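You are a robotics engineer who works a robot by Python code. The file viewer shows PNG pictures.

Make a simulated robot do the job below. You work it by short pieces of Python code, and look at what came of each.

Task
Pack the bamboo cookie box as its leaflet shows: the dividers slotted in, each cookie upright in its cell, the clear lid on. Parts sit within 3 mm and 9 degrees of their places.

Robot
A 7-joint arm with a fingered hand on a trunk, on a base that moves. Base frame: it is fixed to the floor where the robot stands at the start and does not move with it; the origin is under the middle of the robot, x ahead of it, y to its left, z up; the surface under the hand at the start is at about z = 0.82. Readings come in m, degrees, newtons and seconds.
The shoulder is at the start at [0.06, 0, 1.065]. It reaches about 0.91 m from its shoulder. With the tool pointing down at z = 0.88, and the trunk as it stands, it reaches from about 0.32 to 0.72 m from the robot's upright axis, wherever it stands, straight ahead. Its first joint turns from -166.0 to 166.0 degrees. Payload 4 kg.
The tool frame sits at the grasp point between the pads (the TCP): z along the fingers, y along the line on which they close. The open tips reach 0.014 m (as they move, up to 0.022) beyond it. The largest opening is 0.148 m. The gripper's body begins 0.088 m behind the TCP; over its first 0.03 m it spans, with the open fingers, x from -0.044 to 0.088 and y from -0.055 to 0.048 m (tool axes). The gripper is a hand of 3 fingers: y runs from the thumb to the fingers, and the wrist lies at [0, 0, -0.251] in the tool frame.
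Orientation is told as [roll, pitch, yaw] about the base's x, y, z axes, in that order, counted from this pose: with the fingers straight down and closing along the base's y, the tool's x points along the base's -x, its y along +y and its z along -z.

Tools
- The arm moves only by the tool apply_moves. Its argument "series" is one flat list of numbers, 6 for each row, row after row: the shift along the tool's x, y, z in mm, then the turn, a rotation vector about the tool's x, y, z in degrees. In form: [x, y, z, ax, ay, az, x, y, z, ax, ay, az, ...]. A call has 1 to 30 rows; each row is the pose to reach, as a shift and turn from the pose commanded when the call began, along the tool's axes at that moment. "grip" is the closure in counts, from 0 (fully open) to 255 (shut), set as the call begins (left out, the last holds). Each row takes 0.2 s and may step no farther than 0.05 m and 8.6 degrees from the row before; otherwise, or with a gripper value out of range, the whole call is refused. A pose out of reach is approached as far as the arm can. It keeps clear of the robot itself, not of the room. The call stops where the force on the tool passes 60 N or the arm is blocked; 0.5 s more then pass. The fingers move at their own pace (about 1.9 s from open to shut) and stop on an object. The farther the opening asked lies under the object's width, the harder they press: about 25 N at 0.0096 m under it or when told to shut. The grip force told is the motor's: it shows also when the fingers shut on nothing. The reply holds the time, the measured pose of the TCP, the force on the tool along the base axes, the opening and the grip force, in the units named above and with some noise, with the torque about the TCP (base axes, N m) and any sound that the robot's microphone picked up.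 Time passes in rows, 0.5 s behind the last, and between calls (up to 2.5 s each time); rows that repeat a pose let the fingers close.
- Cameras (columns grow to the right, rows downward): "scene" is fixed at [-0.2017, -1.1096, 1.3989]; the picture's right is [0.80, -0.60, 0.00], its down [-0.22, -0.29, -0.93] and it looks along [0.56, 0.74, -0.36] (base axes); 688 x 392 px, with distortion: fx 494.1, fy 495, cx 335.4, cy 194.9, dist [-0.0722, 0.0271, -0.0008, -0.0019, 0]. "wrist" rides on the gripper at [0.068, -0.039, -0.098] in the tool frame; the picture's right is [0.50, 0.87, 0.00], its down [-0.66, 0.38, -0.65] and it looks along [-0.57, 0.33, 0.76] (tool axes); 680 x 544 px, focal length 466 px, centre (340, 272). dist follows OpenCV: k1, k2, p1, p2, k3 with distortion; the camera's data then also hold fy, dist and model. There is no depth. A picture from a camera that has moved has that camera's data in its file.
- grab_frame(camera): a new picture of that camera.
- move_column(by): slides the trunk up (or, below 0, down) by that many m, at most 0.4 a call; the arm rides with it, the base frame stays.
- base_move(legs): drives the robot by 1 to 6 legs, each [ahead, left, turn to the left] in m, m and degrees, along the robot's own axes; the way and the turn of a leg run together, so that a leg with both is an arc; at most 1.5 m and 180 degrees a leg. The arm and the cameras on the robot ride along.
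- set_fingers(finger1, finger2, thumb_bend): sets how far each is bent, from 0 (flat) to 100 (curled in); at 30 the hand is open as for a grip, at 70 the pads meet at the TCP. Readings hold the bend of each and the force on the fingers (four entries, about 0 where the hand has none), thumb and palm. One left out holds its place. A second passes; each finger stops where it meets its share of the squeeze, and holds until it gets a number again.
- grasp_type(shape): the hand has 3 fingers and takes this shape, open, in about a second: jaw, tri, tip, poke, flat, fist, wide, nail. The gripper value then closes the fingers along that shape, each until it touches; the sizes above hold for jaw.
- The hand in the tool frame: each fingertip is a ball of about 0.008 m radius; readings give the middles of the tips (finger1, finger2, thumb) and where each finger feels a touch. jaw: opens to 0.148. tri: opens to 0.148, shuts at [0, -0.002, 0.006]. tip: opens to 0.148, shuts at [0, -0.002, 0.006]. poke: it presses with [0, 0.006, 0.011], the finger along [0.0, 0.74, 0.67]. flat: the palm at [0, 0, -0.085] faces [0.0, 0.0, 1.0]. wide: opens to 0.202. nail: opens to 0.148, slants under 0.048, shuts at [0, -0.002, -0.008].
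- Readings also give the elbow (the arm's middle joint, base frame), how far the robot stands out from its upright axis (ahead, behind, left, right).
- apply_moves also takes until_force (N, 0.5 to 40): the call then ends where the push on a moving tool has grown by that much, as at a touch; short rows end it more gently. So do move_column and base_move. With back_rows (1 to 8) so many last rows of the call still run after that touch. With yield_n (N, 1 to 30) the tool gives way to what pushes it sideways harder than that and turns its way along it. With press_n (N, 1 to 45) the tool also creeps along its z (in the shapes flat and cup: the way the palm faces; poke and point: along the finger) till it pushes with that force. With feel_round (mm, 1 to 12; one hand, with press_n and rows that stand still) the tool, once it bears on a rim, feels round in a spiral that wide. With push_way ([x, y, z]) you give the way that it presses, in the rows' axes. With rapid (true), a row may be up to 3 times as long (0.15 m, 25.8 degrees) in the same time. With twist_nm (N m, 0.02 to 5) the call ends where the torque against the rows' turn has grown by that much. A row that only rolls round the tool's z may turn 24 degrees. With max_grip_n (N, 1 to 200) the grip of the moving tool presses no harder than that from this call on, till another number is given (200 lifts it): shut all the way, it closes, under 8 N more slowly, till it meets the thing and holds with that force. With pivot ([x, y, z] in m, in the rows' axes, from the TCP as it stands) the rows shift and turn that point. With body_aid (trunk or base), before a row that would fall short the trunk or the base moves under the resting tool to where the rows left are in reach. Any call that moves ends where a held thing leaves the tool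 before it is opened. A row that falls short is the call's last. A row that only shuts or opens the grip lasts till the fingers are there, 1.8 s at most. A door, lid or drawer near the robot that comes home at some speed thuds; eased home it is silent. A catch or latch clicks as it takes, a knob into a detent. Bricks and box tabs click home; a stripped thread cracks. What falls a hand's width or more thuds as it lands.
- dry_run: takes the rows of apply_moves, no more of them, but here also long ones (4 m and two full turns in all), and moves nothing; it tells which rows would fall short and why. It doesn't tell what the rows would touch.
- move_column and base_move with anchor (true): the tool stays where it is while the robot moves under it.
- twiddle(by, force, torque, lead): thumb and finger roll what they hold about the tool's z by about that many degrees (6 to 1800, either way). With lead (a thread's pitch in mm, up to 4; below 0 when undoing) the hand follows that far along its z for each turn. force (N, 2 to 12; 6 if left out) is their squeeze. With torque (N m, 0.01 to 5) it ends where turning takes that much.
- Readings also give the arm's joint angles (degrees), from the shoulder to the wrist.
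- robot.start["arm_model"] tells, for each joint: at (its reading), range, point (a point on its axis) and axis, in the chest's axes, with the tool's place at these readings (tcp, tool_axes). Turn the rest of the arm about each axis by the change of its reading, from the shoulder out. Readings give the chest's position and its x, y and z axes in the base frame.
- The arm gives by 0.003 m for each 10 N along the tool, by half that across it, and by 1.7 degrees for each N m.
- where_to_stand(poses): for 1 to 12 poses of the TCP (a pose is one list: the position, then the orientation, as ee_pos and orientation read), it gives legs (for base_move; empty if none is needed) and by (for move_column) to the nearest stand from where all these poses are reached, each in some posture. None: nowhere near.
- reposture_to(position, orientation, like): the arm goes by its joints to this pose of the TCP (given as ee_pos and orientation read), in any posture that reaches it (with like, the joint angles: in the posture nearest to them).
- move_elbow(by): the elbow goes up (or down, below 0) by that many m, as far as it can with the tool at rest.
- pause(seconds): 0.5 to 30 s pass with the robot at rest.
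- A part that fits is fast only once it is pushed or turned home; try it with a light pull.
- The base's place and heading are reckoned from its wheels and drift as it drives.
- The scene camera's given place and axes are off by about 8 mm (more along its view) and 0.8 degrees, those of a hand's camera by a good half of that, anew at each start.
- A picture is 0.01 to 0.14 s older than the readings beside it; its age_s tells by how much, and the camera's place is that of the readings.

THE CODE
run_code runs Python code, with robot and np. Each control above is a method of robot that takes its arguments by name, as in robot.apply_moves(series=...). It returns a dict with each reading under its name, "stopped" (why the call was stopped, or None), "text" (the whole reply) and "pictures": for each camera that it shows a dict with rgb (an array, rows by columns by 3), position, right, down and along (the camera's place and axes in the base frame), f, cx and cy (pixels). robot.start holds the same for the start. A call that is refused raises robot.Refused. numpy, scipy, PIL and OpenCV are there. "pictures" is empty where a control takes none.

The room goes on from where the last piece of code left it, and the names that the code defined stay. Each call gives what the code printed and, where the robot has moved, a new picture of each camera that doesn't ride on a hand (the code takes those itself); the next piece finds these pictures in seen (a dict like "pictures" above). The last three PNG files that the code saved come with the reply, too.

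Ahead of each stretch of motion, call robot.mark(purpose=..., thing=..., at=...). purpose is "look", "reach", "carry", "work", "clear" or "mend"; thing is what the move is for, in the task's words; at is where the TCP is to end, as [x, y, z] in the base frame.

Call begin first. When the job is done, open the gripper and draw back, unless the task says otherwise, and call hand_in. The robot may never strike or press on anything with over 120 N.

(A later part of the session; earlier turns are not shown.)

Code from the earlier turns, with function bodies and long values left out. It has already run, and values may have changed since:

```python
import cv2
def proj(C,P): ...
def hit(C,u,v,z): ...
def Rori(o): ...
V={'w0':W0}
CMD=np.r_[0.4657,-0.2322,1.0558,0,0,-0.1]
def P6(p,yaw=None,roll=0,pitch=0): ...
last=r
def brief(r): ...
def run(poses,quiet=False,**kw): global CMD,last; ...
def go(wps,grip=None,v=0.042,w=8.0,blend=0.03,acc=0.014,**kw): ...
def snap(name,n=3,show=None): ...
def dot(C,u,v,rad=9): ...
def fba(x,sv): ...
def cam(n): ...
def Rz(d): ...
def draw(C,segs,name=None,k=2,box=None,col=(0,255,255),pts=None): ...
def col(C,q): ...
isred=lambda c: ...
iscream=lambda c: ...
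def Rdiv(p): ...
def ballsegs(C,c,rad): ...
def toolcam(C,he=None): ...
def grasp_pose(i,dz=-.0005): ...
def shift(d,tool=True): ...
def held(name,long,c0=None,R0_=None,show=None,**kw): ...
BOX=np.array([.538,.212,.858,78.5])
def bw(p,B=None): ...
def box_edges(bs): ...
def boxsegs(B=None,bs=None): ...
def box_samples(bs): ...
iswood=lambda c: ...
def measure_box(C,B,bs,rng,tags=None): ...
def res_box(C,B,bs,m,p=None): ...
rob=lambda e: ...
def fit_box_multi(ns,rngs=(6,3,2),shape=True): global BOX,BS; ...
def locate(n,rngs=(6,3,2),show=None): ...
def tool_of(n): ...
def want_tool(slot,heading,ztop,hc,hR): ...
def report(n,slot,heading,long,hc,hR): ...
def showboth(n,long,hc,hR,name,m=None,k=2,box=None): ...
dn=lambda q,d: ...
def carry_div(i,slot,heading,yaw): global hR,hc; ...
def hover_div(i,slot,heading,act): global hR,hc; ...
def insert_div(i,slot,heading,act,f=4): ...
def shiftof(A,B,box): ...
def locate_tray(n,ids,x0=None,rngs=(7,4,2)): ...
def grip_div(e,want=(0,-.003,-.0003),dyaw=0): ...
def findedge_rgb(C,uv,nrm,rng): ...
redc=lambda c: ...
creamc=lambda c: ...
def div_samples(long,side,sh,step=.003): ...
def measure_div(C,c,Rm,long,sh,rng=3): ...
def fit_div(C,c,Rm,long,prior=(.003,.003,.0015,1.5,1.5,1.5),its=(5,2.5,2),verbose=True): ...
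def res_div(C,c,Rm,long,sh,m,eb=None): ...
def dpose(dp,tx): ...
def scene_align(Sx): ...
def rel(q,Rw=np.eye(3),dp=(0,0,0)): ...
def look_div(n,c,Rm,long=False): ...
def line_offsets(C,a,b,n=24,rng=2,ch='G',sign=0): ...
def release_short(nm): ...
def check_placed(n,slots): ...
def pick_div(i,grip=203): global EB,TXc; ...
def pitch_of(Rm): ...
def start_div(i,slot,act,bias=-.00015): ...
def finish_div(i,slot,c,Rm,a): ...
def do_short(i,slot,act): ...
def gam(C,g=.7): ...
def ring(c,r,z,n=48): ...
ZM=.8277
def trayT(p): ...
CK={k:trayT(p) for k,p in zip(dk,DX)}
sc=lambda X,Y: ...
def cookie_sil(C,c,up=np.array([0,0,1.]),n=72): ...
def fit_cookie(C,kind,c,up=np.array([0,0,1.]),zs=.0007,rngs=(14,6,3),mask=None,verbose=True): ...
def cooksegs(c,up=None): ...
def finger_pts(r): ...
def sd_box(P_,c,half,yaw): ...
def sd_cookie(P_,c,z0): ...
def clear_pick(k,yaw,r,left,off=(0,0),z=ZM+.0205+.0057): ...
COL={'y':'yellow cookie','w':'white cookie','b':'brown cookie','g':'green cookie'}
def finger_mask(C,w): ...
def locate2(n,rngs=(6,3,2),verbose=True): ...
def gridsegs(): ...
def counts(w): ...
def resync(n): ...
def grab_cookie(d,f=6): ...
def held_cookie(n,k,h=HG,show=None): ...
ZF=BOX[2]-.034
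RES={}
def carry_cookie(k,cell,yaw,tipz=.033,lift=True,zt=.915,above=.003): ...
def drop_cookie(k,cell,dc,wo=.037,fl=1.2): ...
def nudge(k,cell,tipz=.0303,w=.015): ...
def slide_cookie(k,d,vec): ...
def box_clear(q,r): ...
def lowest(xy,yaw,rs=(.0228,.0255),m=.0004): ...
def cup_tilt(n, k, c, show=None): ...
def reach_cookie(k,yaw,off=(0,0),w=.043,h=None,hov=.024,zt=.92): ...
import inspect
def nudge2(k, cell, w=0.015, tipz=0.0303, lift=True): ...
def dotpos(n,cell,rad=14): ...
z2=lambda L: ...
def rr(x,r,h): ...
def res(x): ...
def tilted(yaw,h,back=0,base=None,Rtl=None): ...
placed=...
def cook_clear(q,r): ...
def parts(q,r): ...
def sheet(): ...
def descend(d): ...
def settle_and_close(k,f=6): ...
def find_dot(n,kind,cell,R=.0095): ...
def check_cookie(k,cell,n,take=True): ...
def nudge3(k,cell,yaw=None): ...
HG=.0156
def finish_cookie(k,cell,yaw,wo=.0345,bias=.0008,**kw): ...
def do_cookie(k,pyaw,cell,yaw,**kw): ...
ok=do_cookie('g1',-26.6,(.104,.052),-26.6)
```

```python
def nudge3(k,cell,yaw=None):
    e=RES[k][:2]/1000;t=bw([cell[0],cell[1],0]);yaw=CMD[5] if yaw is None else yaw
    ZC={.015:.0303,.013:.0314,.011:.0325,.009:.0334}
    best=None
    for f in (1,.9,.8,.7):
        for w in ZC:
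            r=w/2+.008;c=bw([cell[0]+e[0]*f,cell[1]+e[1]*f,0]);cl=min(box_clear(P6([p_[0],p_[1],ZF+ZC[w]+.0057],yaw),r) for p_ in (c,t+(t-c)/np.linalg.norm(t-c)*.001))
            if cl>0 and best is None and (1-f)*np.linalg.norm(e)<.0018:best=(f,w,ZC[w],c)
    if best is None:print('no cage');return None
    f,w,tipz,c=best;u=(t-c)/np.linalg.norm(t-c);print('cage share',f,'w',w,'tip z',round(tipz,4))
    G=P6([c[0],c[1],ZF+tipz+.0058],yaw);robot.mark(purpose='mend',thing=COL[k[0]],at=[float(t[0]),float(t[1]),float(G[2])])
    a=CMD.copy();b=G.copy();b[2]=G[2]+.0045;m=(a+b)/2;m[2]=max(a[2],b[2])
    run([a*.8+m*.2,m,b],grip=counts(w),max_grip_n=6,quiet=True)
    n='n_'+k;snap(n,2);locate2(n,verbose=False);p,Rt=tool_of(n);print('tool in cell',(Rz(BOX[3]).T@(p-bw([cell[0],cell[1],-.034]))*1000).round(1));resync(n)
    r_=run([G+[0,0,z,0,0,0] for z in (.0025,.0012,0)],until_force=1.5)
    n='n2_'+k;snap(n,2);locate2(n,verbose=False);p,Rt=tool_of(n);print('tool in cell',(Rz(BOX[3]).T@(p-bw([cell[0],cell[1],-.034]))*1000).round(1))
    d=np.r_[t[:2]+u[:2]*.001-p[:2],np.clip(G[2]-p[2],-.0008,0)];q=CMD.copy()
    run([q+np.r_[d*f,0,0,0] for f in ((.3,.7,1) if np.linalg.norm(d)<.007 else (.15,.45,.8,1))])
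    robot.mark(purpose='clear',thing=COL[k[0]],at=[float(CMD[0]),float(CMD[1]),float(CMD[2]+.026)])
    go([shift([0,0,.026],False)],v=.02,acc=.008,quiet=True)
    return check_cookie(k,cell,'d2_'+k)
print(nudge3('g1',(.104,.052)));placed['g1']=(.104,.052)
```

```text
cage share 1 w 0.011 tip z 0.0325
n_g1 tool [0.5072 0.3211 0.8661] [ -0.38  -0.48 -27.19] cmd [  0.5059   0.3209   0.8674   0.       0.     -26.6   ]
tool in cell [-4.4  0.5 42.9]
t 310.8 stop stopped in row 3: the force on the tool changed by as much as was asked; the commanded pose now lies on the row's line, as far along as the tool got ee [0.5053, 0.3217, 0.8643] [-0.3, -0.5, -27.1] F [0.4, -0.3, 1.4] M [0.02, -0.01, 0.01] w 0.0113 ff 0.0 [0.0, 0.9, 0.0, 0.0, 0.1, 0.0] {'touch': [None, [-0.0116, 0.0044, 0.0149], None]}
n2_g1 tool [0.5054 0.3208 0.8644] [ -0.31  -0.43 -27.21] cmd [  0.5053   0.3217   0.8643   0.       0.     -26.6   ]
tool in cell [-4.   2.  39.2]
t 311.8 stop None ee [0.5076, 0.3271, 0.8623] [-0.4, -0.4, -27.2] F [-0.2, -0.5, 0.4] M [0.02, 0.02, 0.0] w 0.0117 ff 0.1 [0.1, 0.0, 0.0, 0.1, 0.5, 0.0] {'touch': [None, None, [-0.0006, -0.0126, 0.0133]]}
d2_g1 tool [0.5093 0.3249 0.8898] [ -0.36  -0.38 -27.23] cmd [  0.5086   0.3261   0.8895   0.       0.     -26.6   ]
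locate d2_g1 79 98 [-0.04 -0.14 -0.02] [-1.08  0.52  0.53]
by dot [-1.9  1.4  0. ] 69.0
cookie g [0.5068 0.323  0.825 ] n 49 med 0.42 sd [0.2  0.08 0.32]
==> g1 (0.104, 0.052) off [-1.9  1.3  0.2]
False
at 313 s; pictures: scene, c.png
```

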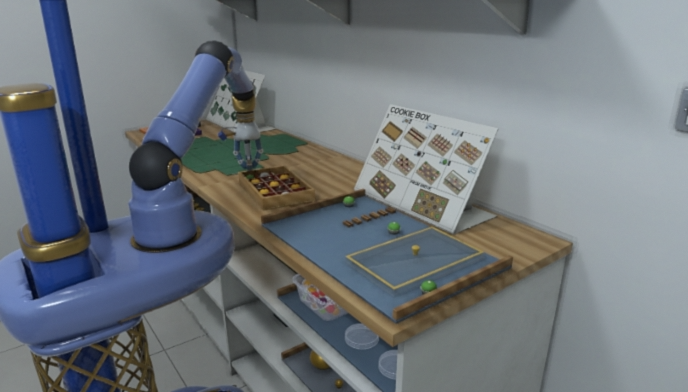

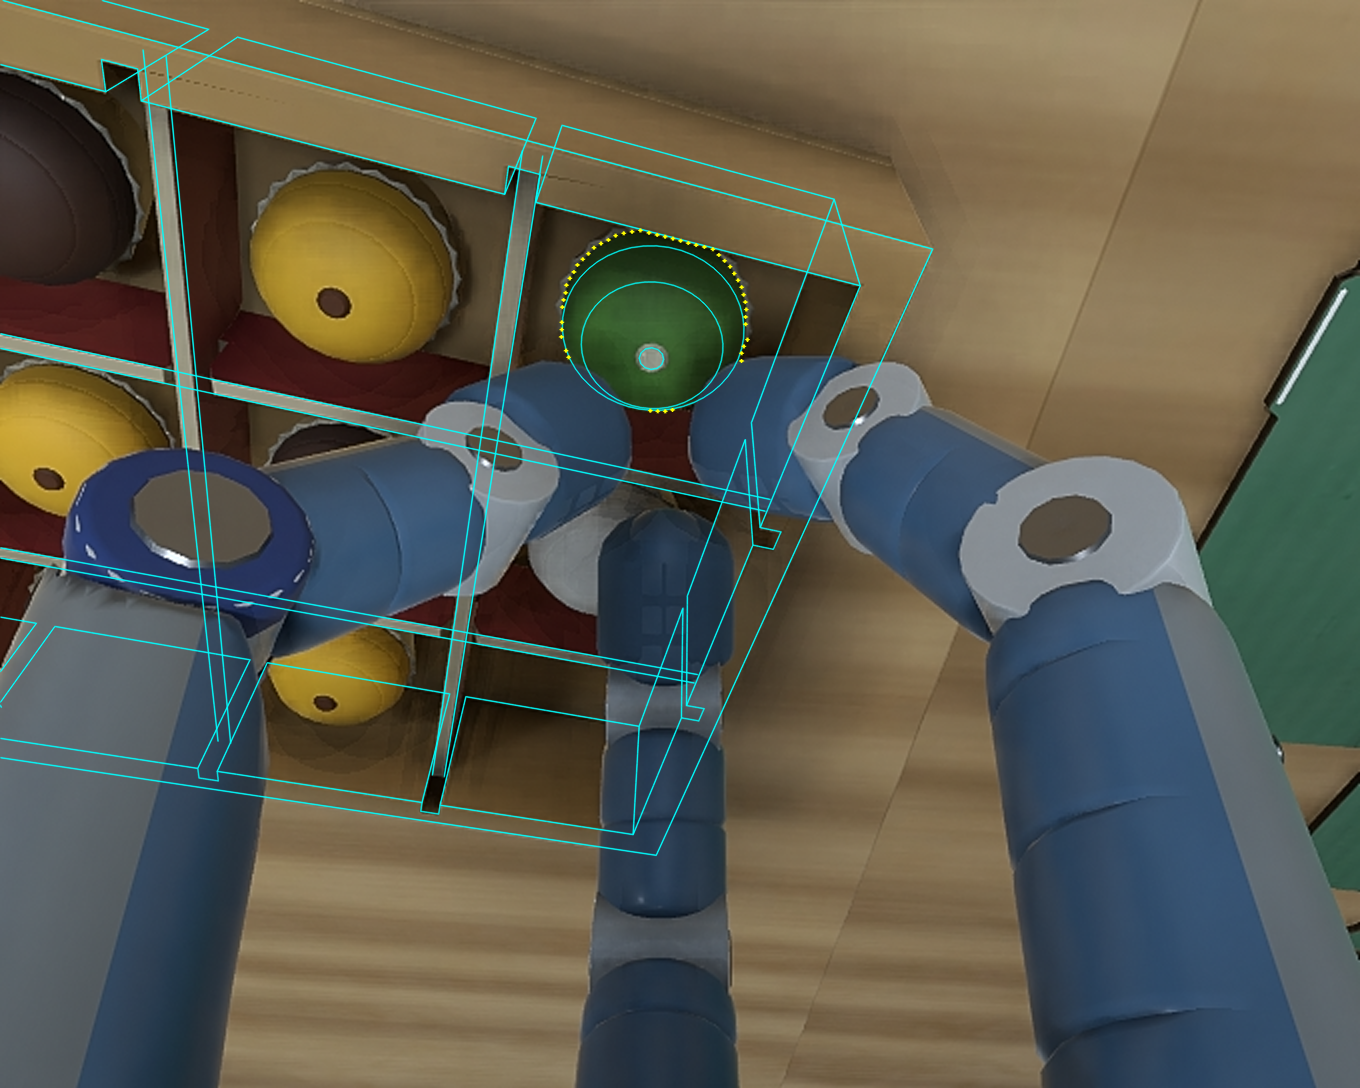

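```python
for n in ('d_w1','d2_w1','w1chk'):
    try:
        ci,sc=find_dot(n,'y',(.052,.052));print(n,(Rz(BOX[3]).T@(ci-bw([.052,.052,-.034]))*1000).round(1),sc)
    except Exception as e:print(e)
def renudge(k,cell,w=.011,tipz=.0322,over=.0018):
    e=RES[k][:2]/1000;c=bw([cell[0]+e[0],cell[1]+e[1],0]);t=bw([cell[0],cell[1],0]);u=(t-c)/np.linalg.norm(t-c)
    G=P6([c[0],c[1],ZF+tipz+.0058]);robot.mark(purpose='mend',thing=COL[k[0]],at=[float(t[0]),float(t[1]),float(G[2])])
    print('clear',box_clear(G,w/2+.008),box_clear(G+np.r_[t-c+u*over,0,0,0],w/2+.008))
    z0=CMD[2]-G[2]
    run([G+[0,0,z,0,0,0] for z in (z0-.004,z0*.55,.009,.004)],grip=counts(w),quiet=True)
    n='n_'+k;snap(n,2);locate2(n,verbose=False);resync(n)
    r=run([G+[0,0,z,0,0,0] for z in (.0025,.0012,0)],until_force=2.5)
    n='n2_'+k;snap(n,2);locate2(n,verbose=False);p,Rt=tool_of(n);print('tool in cell',(Rz(BOX[3]).T@(p-bw([cell[0],cell[1],-.034]))*1000).round(1))
    d=np.r_[t[:2]+u[:2]*over-p[:2],np.clip(G[2]-p[2],-.0008,0)];q=CMD.copy()
    run([q+np.r_[d*f,0,0,0] for f in (.3,.7,1)])
    robot.mark(purpose='clear',thing=COL[k[0]],at=[float(CMD[0]),float(CMD[1]),float(CMD[2]+.026)])
    go([shift([0,0,.026],False)],v=.02,acc=.008,quiet=True)
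    return check_cookie(k,cell,'d3_'+k)
print(renudge('g1',(.104,.052)))
```

```text
d_w1 [-0.2 -2.4  0. ] 40.559326
d2_w1 [-0.2 -2.3  0. ] 30.66851
w1chk [-0.2 -2.4  0. ] 39.14485
clear 0.0007576144412801758 0.0006233832472044582
n_g1 tool [0.5075 0.3232 0.8659] [ -0.36  -0.47 -27.26] cmd [  0.5067   0.323    0.8666   0.       0.     -26.6   ]
t 315.1 stop None ee [0.5064, 0.3236, 0.863] [-0.3, -0.4, -27.0] F [-0.2, 0.6, 0.9] M [0.02, 0.01, -0.01] w 0.0115 ff 0.1 [1.2, 0.9, 0.0, 0.0, 0.0, 0.0] {'touch': [[0.0116, 0.0057, 0.0145], [-0.0101, 0.0064, 0.0153], None]}
n2_g1 tool [0.507  0.324  0.8617] [ -0.32  -0.44 -27.26] cmd [  0.5067   0.323    0.8626   0.       0.     -26.6   ]
tool in cell [-1.5  1.8 37.7]
t 316.1 stop None ee [0.51, 0.3249, 0.8629] [-0.3, -0.4, -27.0] F [-0.2, 0.0, 2.0] M [0.01, 0.01, -0.03] w 0.0115 ff 0.1 [0.7, 0.3, 0.0, 0.1, 0.6, 0.0] {'touch': [[0.0106, 0.0043, 0.0148], [-0.01, 0.0048, 0.0138], [0.0005, -0.0118, 0.0119]]}
d3_g1 tool [0.5099 0.3267 0.8868] [ -0.44  -0.42 -27.23] cmd [  0.51     0.3253   0.8886   0.       0.     -26.6   ]
locate d3_g1 78 98 [-0.06 -0.17  0.01] [-0.46 -0.62  1.23]
by dot [-0.8 -1.3  0. ] 65.5
cookie g [0.5094 0.3235 0.825 ] n 44 med 0.2 sd [0.19 0.08 0.34]
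==> g1 (0.104, 0.052) off [-0.8 -1.3  0.2]
True
at 317 s; pictures: scene, c.png
```

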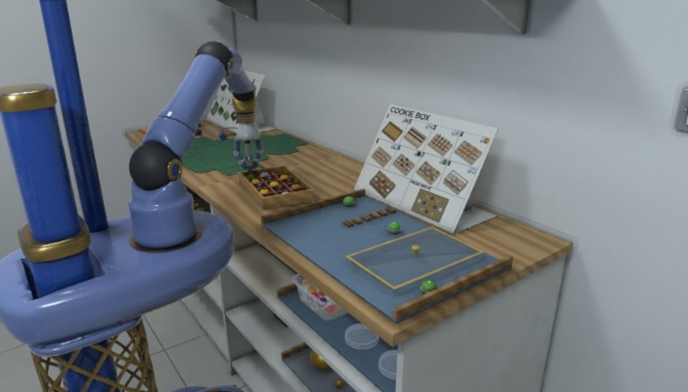

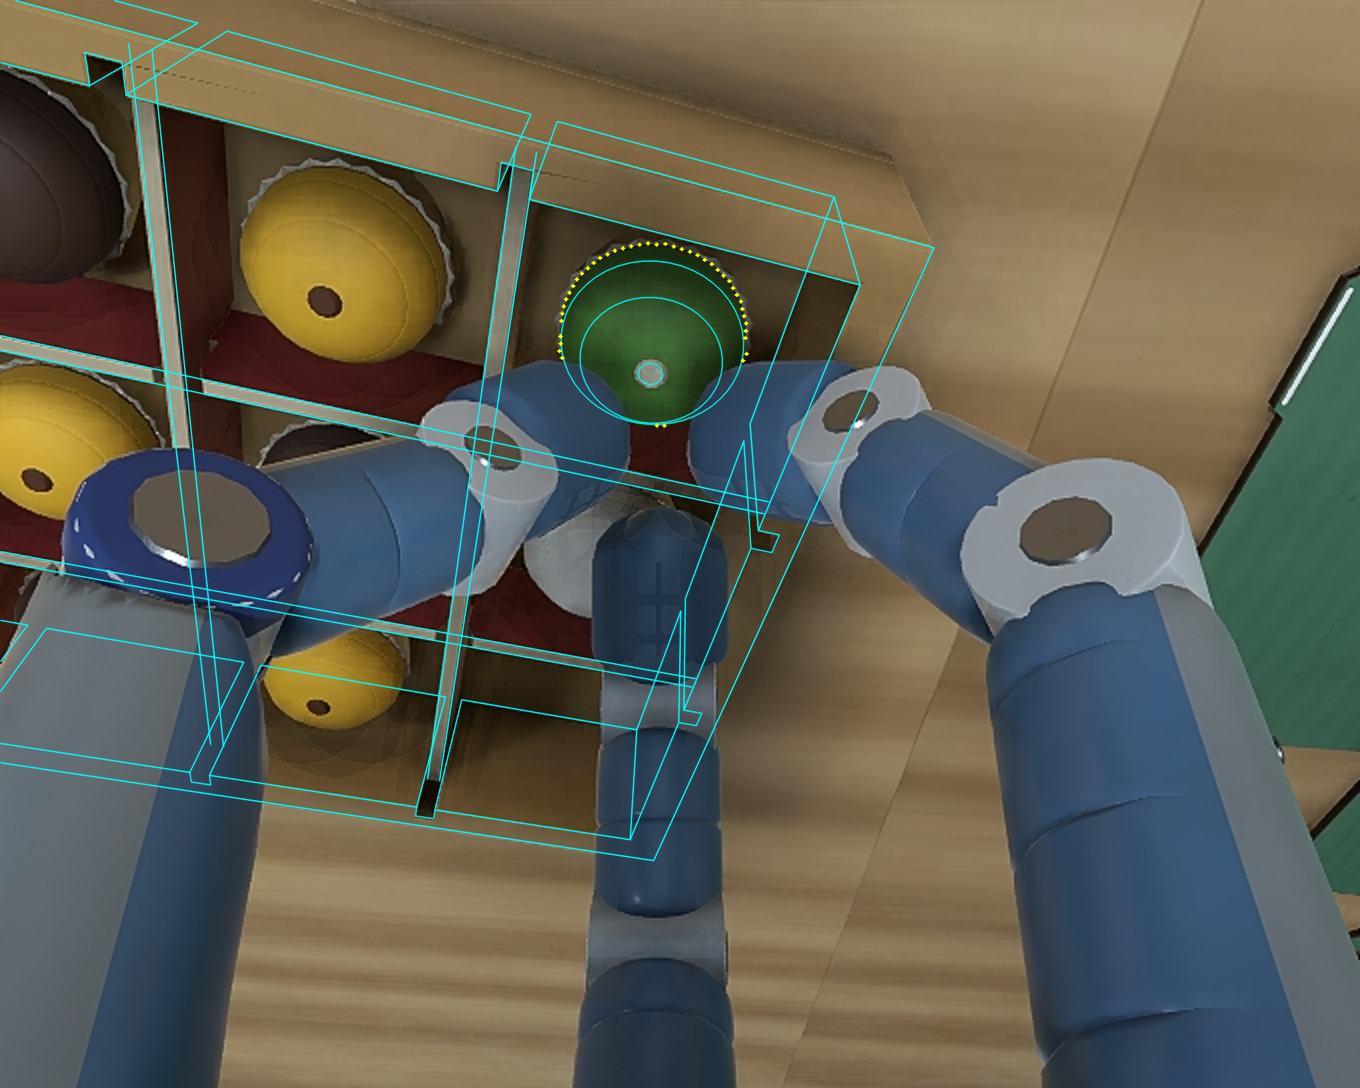

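```python
k='y2';cell=(.052,.052);RES[k]=np.array([-.6,-2.35,0]);w=.011;tipz=.0325
e=RES[k][:2]/1000;c=bw([cell[0]+e[0],cell[1]+e[1],0]);t=bw([*cell,0]);u=(t-c)/np.linalg.norm(t-c)
G=P6([c[0],c[1],ZF+tipz+.0058],-41.6);print(box_clear(G,w/2+.008),box_clear(G+np.r_[t-c+u*.001,0,0,0],w/2+.008))
robot.mark(purpose='mend',thing=COL['y'],at=[float(t[0]),float(t[1]),float(G[2])])
go([G+[0,0,.022,0,0,0],G+[0,0,.0045,0,0,0]],blend=.014,acc=.010,quiet=True)
n='n_'+k;snap(n,2);locate2(n,verbose=False);resync(n)
r=run([G+[0,0,z,0,0,0] for z in (.0025,.0012,0)],until_force=2.5)
n='n2_'+k;snap(n,2);locate2(n,verbose=False);p,Rt=tool_of(n);print('tool in cell',(Rz(BOX[3]).T@(p-bw([cell[0],cell[1],-.034]))*1000).round(1))
d=np.r_[t[:2]+u[:2]*.0008-p[:2],np.clip(G[2]-p[2],-.0008,0)];q=CMD.copy()
run([q+np.r_[d*f,0,0,0] for f in (.3,.7,1)])
robot.mark(purpose='clear',thing=COL['y'],at=[float(CMD[0]),float(CMD[1]),float(CMD[2]+.026)])
go([shift([0,0,.026],False)],v=.02,acc=.008,quiet=True)
print(check_cookie(k,cell,'d3_'+k))
```

```text
0.003997643223187717 0.005072217341511398
n_y2 tool [0.4994 0.2714 0.8683] [  0.01  -0.53 -42.17] cmd [  0.5      0.2725   0.8674   0.       0.     -41.6   ]
t 319.9 stop None ee [0.498, 0.2749, 0.864] [0.1, -0.7, -42.1] F [0.8, 0.9, 0.3] M [0.04, 0.01, 0.0] w 0.0114 ff 0.0 [0.3, 0.3, 0.0, 0.1, 0.0, 0.1] {'touch': [[0.0096, 0.0071, 0.0145], None, None]}
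n2_y2 tool [0.4993 0.2733 0.8628] [ -0.04  -0.61 -42.08] cmd [  0.5      0.2725   0.8629   0.       0.     -41.6   ]
tool in cell [ 0.2 -1.5 38.7]
t 320.7 stop None ee [0.4983, 0.2748, 0.8626] [0.1, -0.7, -42.1] F [0.2, 0.1, 0.1] M [0.02, -0.01, 0.01] w 0.0114 ff 0.0 [0.1, 0.3, 0.0, 0.0, 0.1, 0.1] {}
d3_y2 tool [0.4972 0.2745 0.8887] [ -0.01  -0.58 -42.14] cmd [  0.4978   0.273    0.8885   0.       0.     -41.6   ]
locate d3_y2 129 165 [ 0.03 -0.08 -0.01] [-0.41  0.08 -0.28]
by dot [-0.4 -0.1  0. ] 32.2
cookie y [0.4979 0.2732 0.8248] n 32 med 0.38 sd [0.21 0.12 0.35]
==> y2 (0.052, 0.052) off [-0.4 -0.1  0.1]
True
at 322 s; pictures: scene, c.png
```

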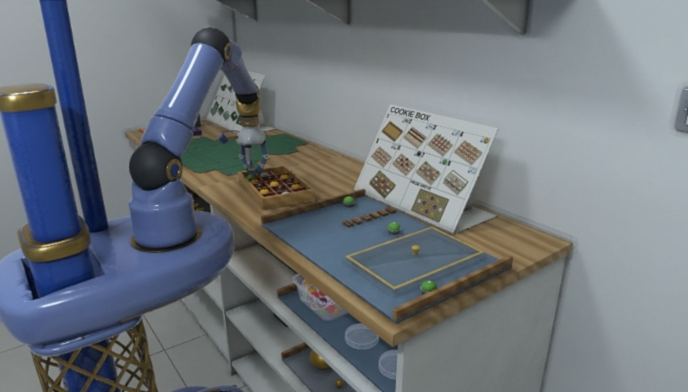

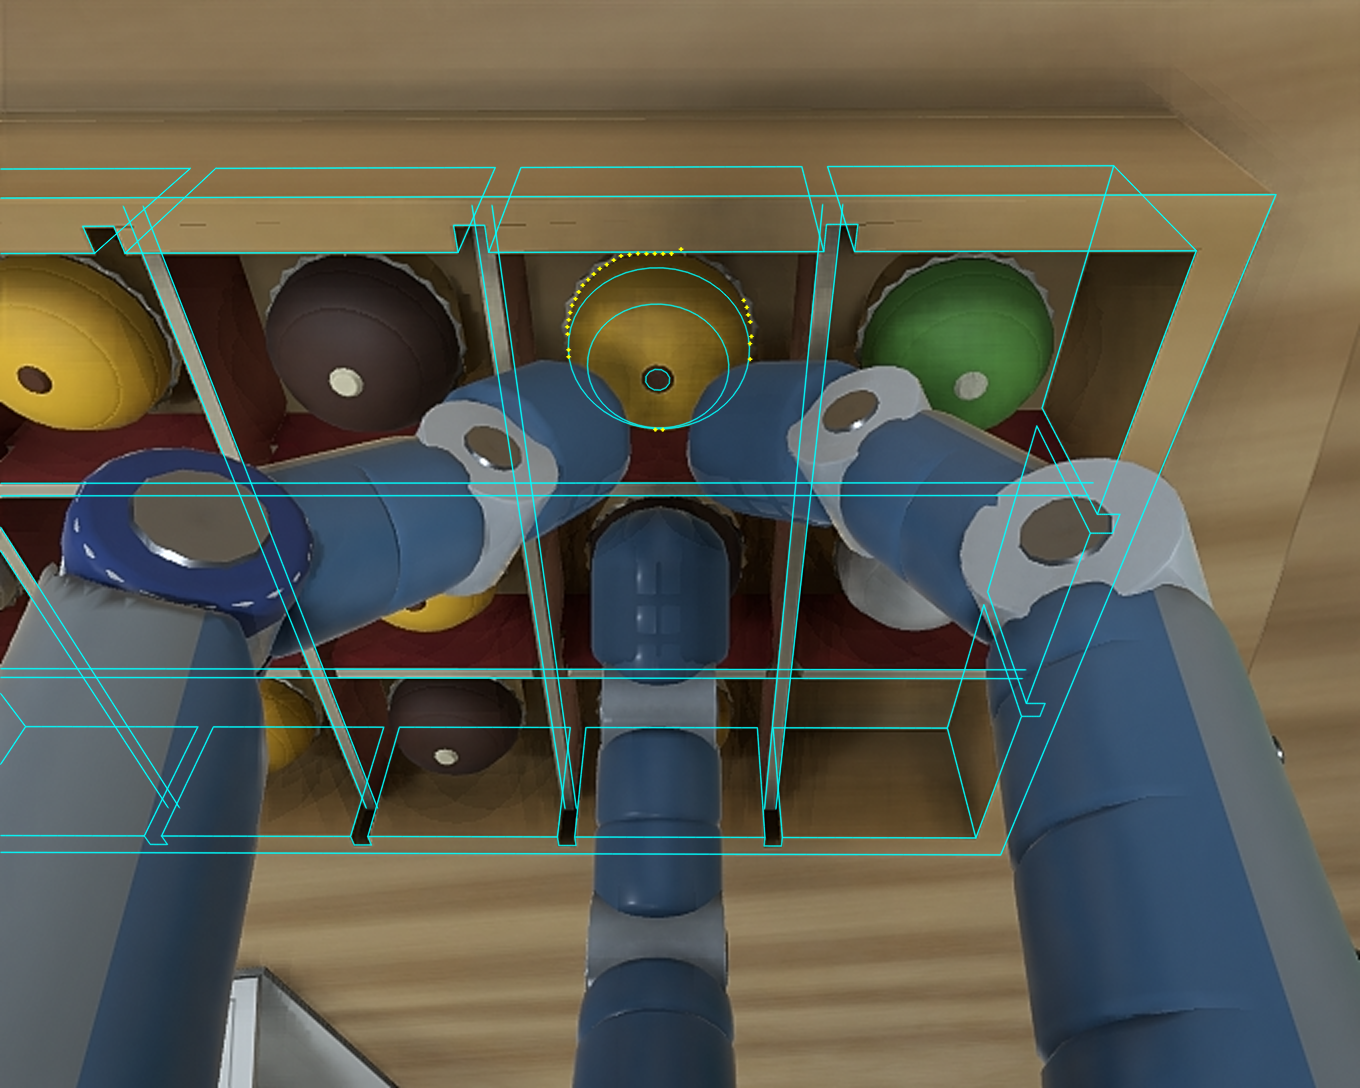

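```python
CK['g2']=CK['g2']-[.002,0]
print(clear_pick('g2',-120,.0295,['g2','g3'],z=ZM+HG+.0057))
ok=do_cookie('g2',-120,(.104,-.052),-116.6);print(ok);sheet()
```

```text
(np.float64(0.007329474416164725), 'railL')
r_g2 tool [ 0.6389 -0.0498  0.8754] [   0.11    0.02 -120.48] cmd [   0.641    -0.0508    0.873     0.        0.     -120.    ]
cookie g [ 0.6391 -0.0469  0.828 ] n 76 med 0.21 sd [0.05 0.22 0.3 ]
moved by [-1.8  3.9] in tool [ 2.6 -1.4 47.3]
g_g2 tool [ 0.6403 -0.048   0.848 ] [   0.14   -0.14 -120.44] cmd [   0.6412   -0.0479    0.8465    0.        0.     -120.    ]
cookie g [-0.0005 -0.0006  0.0201] n 61 med 0.24 sd [0.18 0.1  0.22]
t 328.0 stop None ee [0.6382, -0.0481, 0.8499] [0.2, -0.1, -120.2] F [0.4, 0.0, -0.2] M [-0.02, -0.01, -0.01] w 0.0294 ff 5.7 [4.7, 4.7, 0.0, 0.0, 4.5, 0.0] {'touch': [[0.014, 0.0095, 0.0077], [-0.0139, 0.0091, 0.0071], [0.0002, -0.0169, 0.0071]]}
[[0.0205, 0.0109, 0.0059], [-0.0188, 0.0114, 0.006], [-0.0004, -0.0221, 0.006]]
h_g2 tool [ 0.6388 -0.0494  0.8493] [   0.09   -0.07 -120.31] cmd [   0.6404   -0.0481    0.8478    0.        0.     -120.    ]
cookie g [0.0004 0.0001 0.0212] n 32 med 0.25 sd [0.23 0.13 0.28]
tilt in grip [-0.9   0.06]
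c_g2 tool [0.6087 0.3033 0.873 ] [   0.32    0.04 -117.16] cmd [   0.6093    0.303     0.8736    0.        0.     -116.6   ]
locate c_g2 102 198 [-0.17  0.05 -0.03] [1.16 0.12 0.79]
cookie g [ 0.0013 -0.0002  0.0207] n 31 med 0.37 sd [0.26 0.14 0.3 ]
w 0.0296 ff [4.6, 4.5, 0.0, 0.0, 4.1, 0.1] over cell [ 1.7 -0.8 28.5]
tilt [-0.99  0.13] comp [-2.   0.3  0. ] tip z 0.0384
e_g2 tool [0.6092 0.2984 0.8697] [   0.43   -0.02 -117.05] cmd [   0.6081    0.3       0.8687    0.        0.     -116.6   ]
cookie g [ 0.0015 -0.0004  0.0201] n 34 med 0.54 sd [0.27 0.14 0.31]
at release [-3.   0.7 24.1] [-0.1, 0.1, 0.2] [1.6, 1.4, 0.1, 0.1, 1.0, 0.0] [-0.97  0.13]
t 333.0 stop None ee [0.6079, 0.2995, 0.8694] [0.4, 0.0, -117.0] F [-0.5, -0.1, -0.7] M [0.0, -0.01, 0.0] w 0.0324 ff 0.1 [0.0, 0.1, 0.0, 0.0, 0.0, 0.1] {}
d_g2 tool [0.6093 0.2984 0.8698] [   0.43   -0.02 -117.05] cmd [   0.6081    0.3       0.8687    0.        0.     -116.6   ]
locate d_g2 97 194 [-0.04  0.08 -0.11] [-0.83  0.73 -0.94]
by dot [-6.7 -2.6  0. ] 71.7
cookie g [0.6118 0.2968 0.825 ] n 49 med 0.25 sd [0.07 0.24 0.3 ]
==> g2 (0.104, -0.052) off [-6.5 -2.8  0.2]
fall shift in tool [-2.5  4.3  0. ]
False
at 333 s; pictures: scene, s.png
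```

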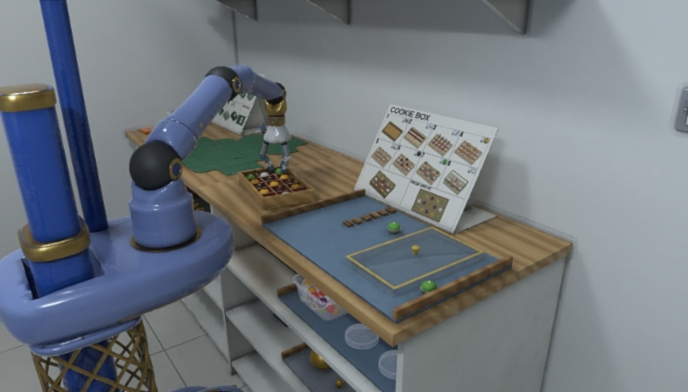

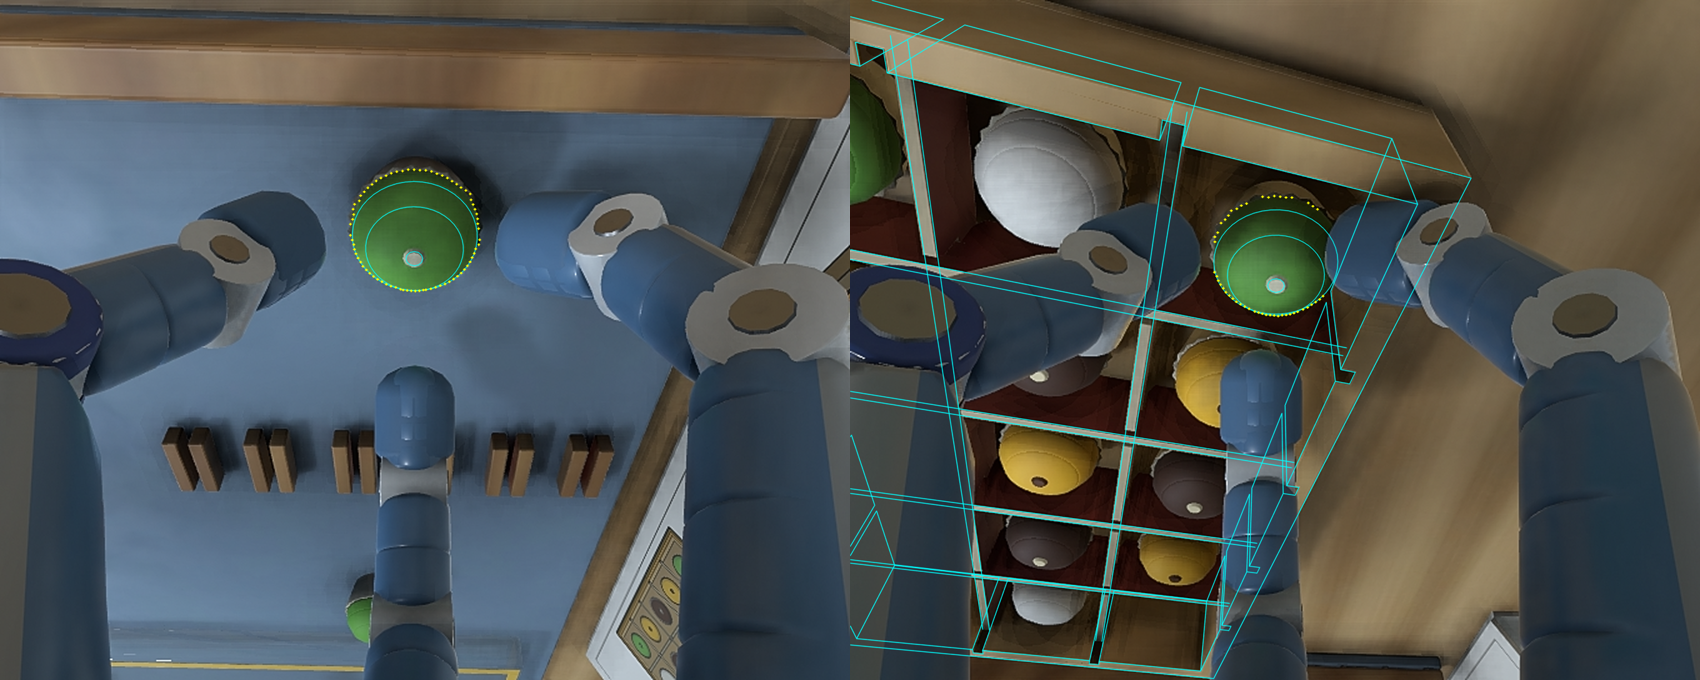

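```python
src=inspect.getsource(nudge3).replace('until_force=1.5','until_force=2.5').replace('u[:2]*.001-p','u[:2]*.0012-p');exec(src)
print(nudge3('g2',(.104,-.052)));placed['g2']=(.104,-.052)
```

```text
cage share 1 w 0.009 tip z 0.0334
n_g2 tool [0.6103 0.2954 0.8689] [   0.28    0.06 -117.13] cmd [   0.6116    0.2967    0.8683    0.        0.     -116.6   ]
tool in cell [-7.  -2.6 44.1]
t 336.2 stop stopped in row 3: the force on the tool changed by as much as was asked; the commanded pose now lies on the row's line, as far along as the tool got ee [0.6111, 0.298, 0.8649] [0.4, 0.0, -117.0] F [-0.2, 0.9, 1.0] M [-0.01, 0.02, 0.02] w 0.0099 ff 0.1 [0.1, 0.9, 0.0, 0.0, 0.1, 0.1] {'touch': [None, [-0.0092, 0.0061, 0.0147], None]}
n2_g2 tool [0.6103 0.2965 0.8635] [   0.41    0.01 -117.23] cmd [   0.6111    0.298     0.8649    0.        0.     -116.6   ]
tool in cell [-5.6 -3.2 39.4]
t 337.2 stop None ee [0.6102, 0.3048, 0.8651] [0.4, -0.1, -117.1] F [0.2, 0.3, 0.6] M [-0.01, -0.01, 0.04] w 0.0099 ff 0.1 [0.0, 1.1, 0.0, 0.0, 0.0, 0.1] {'touch': [None, [-0.0103, 0.0055, 0.0155], None]}
d2_g2 tool [0.6088 0.3049 0.8898] [   0.43   -0.01 -117.19] cmd [   0.6089    0.3053    0.8907    0.        0.     -116.6   ]
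locate d2_g2 94 169 [0.01 0.06 0.04] [ 1.67 -0.35  0.02]
by dot [-0.1  0.1  0. ] 49.3
cookie g [0.6103 0.3039 0.8248] n 32 med 0.42 sd [0.11 0.22 0.36]
==> g2 (0.104, -0.052) off [0.1 0.1 0.1]
True
at 338 s; pictures: scene, c.png
```

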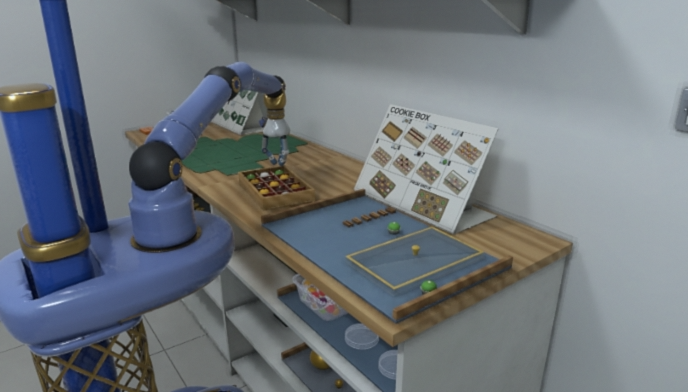

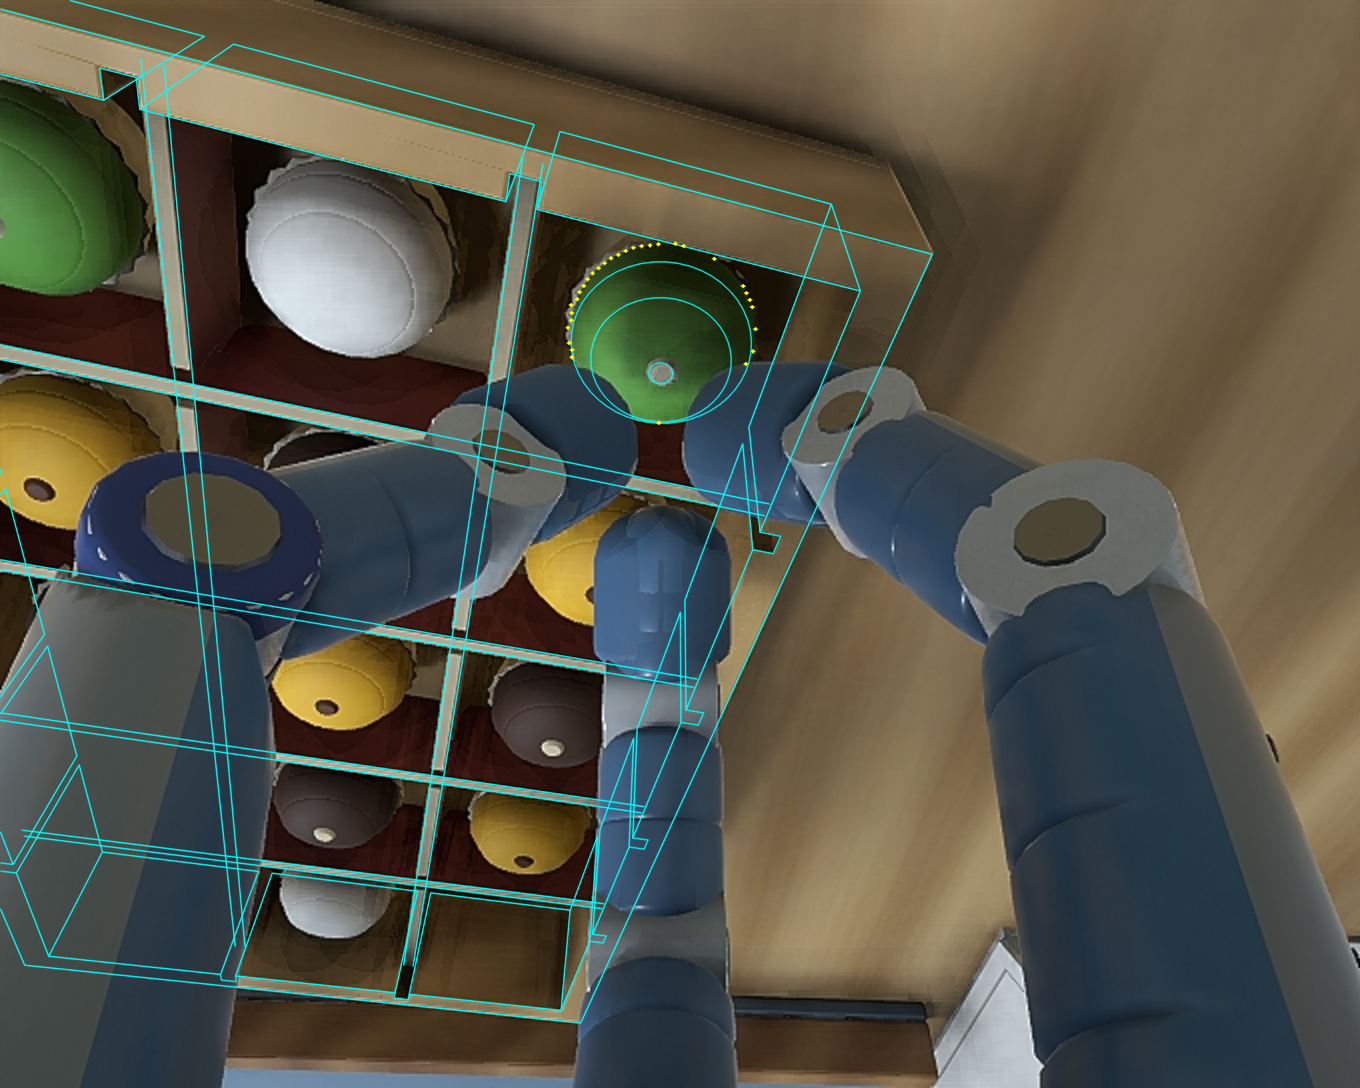

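```python
src=inspect.getsource(finish_cookie).replace('3*tl','1*tl').replace('bias=.0008','bias=.0004');exec(src)
print(clear_pick('g3',-86.6,.0295,['g3'],z=ZM+HG+.0057))
ok=do_cookie('g3',-86.6,(-.104,-.052),-86.6);print(ok);sheet()
```

```text
(np.float64(0.01552868936334279), 'lid')
r_g3 tool [ 0.6148 -0.2658  0.8741] [  0.13  -0.15 -86.87] cmd [  0.6179  -0.2664   0.873    0.       0.     -86.6   ]
cookie g [ 0.6174 -0.266   0.8281] n 73 med 0.24 sd [0.13 0.2  0.31]
moved by [-0.5  0.4] in tool [-0.2  2.5 46. ]
g_g3 tool [ 0.6159 -0.2672  0.8507] [  0.15  -0.24 -86.92] cmd [  0.6205  -0.2665   0.8479   0.       0.     -86.6   ]
cookie g [0.0004 0.0005 0.0226] n 65 med 0.25 sd [0.18 0.11 0.22]
t 344.9 stop None ee [0.6162, -0.2663, 0.8512] [0.3, -0.2, -86.8] F [-0.2, 0.1, 0.6] M [0.03, -0.01, 0.0] w 0.0292 ff 6.1 [5.0, 4.8, 0.1, 0.0, 5.0, 0.1] {'touch': [[0.0147, 0.008, 0.0064], [-0.015, 0.0083, 0.0073], [0.0002, -0.0161, 0.008]]}
[[0.0197, 0.0115, 0.0056], [-0.0193, 0.0103, 0.0059], [0.0002, -0.0209, 0.0056]]
h_g3 tool [ 0.6173 -0.2686  0.8497] [  0.17  -0.24 -86.91] cmd [  0.621   -0.2661   0.8466   0.       0.     -86.6   ]
cookie g [0.0001 0.0008 0.0214] n 35 med 0.23 sd [0.23 0.13 0.27]
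tilt in grip [-0.35 -0.36]
c_g3 tool [0.5646 0.1004 0.8737] [  0.22  -0.33 -86.91] cmd [  0.5681   0.1003   0.8742   0.       0.     -86.6   ]
locate c_g3 47 63 [ 0.02  0.03 -0.06] [ 1.87 -0.44  0.11]
cookie g [0.     0.0008 0.0215] n 35 med 0.32 sd [0.24 0.13 0.28]
w 0.029 ff [4.8, 4.6, 0.0, 0.0, 4.6, 0.0] over cell [-0.6  0.6 27.7]
tilt [-0.52 -0.66] comp [-0.5 -0.7  0. ] tip z 0.0406
e_g3 tool [0.5652 0.0992 0.8708] [  0.21  -0.22 -86.9 ] cmd [  0.5666   0.0998   0.8709   0.       0.     -86.6   ]
cookie g [0.0003 0.0009 0.0215] n 37 med 0.18 sd [0.21 0.12 0.25]
at release [ 0.5  0.8 25.6] [0.1, -0.2, 0.1] [1.4, 1.3, 0.1, 0.0, 1.5, 0.0] [-0.11 -0.33]
t 350.5 stop None ee [0.5654, 0.1004, 0.8717] [0.3, -0.3, -86.8] F [-0.9, 0.2, 0.0] M [-0.02, -0.02, 0.02] w 0.0345 ff 0.1 [0.0, 0.1, 0.0, 0.0, 0.0, 0.0] {}
d_g3 tool [0.5652 0.0992 0.8709] [  0.21  -0.22 -86.9 ] cmd [  0.5666   0.0998   0.8709   0.       0.     -86.6   ]
locate d_g3 43 61 [-0.02  0.   -0.08] [1.53 1.09 0.91]
by dot [-0.5 -4.8  0. ] 76.7
cookie g [0.5731 0.0986 0.8251] n 60 med 0.25 sd [0.12 0.2  0.29]
==> g3 (-0.104, -0.052) off [-0.4 -4.8  0.2]
fall shift in tool [-2.3  5.2  0. ]
False
at 350 s; pictures: scene, s.png
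```

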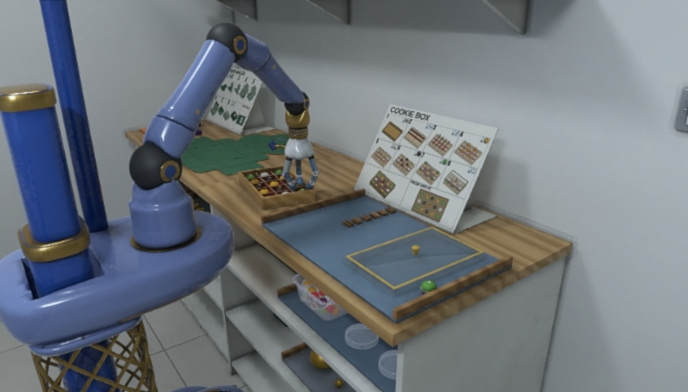

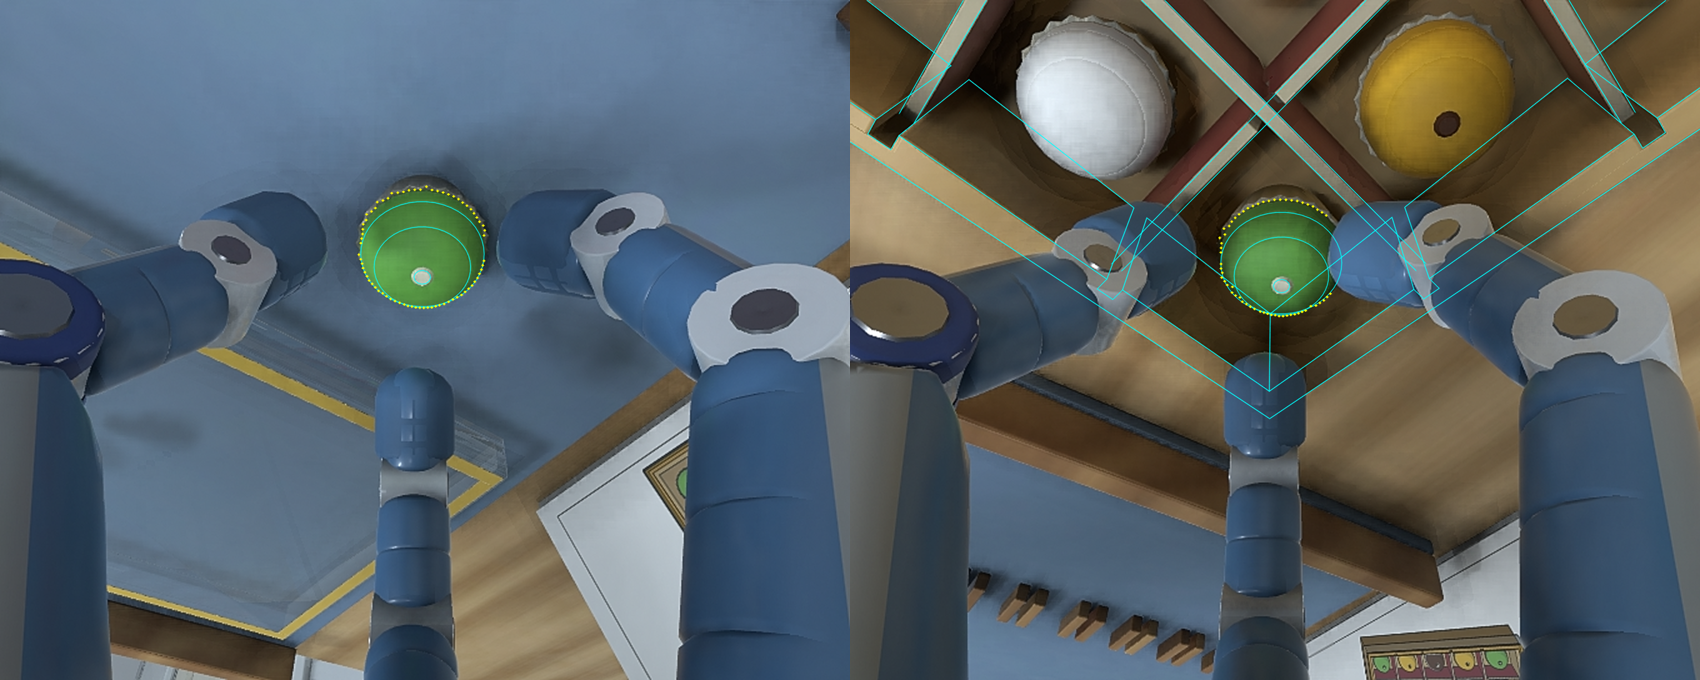

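```python
cell=(-.104,-.052);e=RES['g3'][:2]/1000
for yaw in (-86.6,-91.6,-96.6,-101.6):
    print(yaw,[[round(box_clear(P6([*bw([cell[0]+e[0]*f,cell[1]+e[1]*f,0])[:2],ZF+z+.0057],yaw),w/2+.008)*1000,1) for f in (1,.8,0)] for w,z in ((.011,.0325),(.009,.0334),(.007,.0342))])
```

```text
-86.6 [[np.float64(-1.6), np.float64(-1.0), np.float64(1.9)], [np.float64(-0.5), np.float64(0.1), np.float64(3.0)], [np.float64(0.6), np.float64(1.2), np.float64(4.1)]]
-91.6 [[np.float64(-0.7), np.float64(-0.0), np.float64(0.9)], [np.float64(0.4), np.float64(1.0), np.float64(2.1)], [np.float64(1.4), np.float64(2.1), np.float64(3.2)]]
-96.6 [[np.float64(-0.3), np.float64(-0.2), np.float64(0.0)], [np.float64(0.9), np.float64(1.0), np.float64(1.2)], [np.float64(2.1), np.float64(2.1), np.float64(2.4)]]
-101.6 [[np.float64(-1.0), np.float64(-0.9), np.float64(-0.7)], [np.float64(0.3), np.float64(0.3), np.float64(0.5)], [np.float64(1.4), np.float64(1.5), np.float64(1.7)]]
at 350 s; pictures: none, as the robot has not moved
```

```python
print(nudge3('g3',(-.104,-.052),yaw=-94.6));placed['g3']=(-.104,-.052)
```

```text
cage share 1 w 0.009 tip z 0.0334
n_g3 tool [0.5724 0.0981 0.8687] [  0.01  -0.31 -94.97] cmd [  0.573    0.0985   0.8683   0.       0.     -94.6   ]
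tool in cell [-0.6 -5.2 43.7]
t 352.5 stop None ee [0.5722, 0.0992, 0.8656] [0.1, -0.3, -94.8] F [0.0, 0.5, 0.8] M [0.03, 0.01, -0.01] w 0.0097 ff 0.0 [0.7, 0.0, 0.0, 0.0, 0.1, 0.0] {'touch': [[0.0093, 0.0058, 0.0152], None, None]}
n2_g3 tool [0.5733 0.0992 0.8635] [  0.17  -0.43 -94.87] cmd [  0.573    0.0985   0.8638   0.       0.     -94.6   ]
tool in cell [ 0.1 -4.8 39.7]
t 353.5 stop None ee [0.5661, 0.0988, 0.8644] [0.2, -0.3, -94.8] F [-0.6, -0.2, 1.3] M [0.01, -0.01, 0.0] w 0.0098 ff 0.1 [0.1, 0.6, 0.0, 0.0, 0.0, 0.0] {'touch': [None, [-0.0109, 0.0031, 0.0154], None]}
d2_g3 tool [0.5673 0.1003 0.8894] [  0.16  -0.25 -94.94] cmd [  0.5672   0.0997   0.8894   0.       0.     -94.6   ]
locate d2_g3 50 63 [ 0.03  0.03 -0.01] [-0.46 -0.21  0.62]
by dot [-2.   0.6  0. ] 54.2
cookie g [0.5674 0.0986 0.8248] n 42 med 0.24 sd [0.11 0.19 0.36]
==> g3 (-0.104, -0.052) off [-1.7  0.7  0.1]
True
at 355 s; pictures: scene, c.png
```

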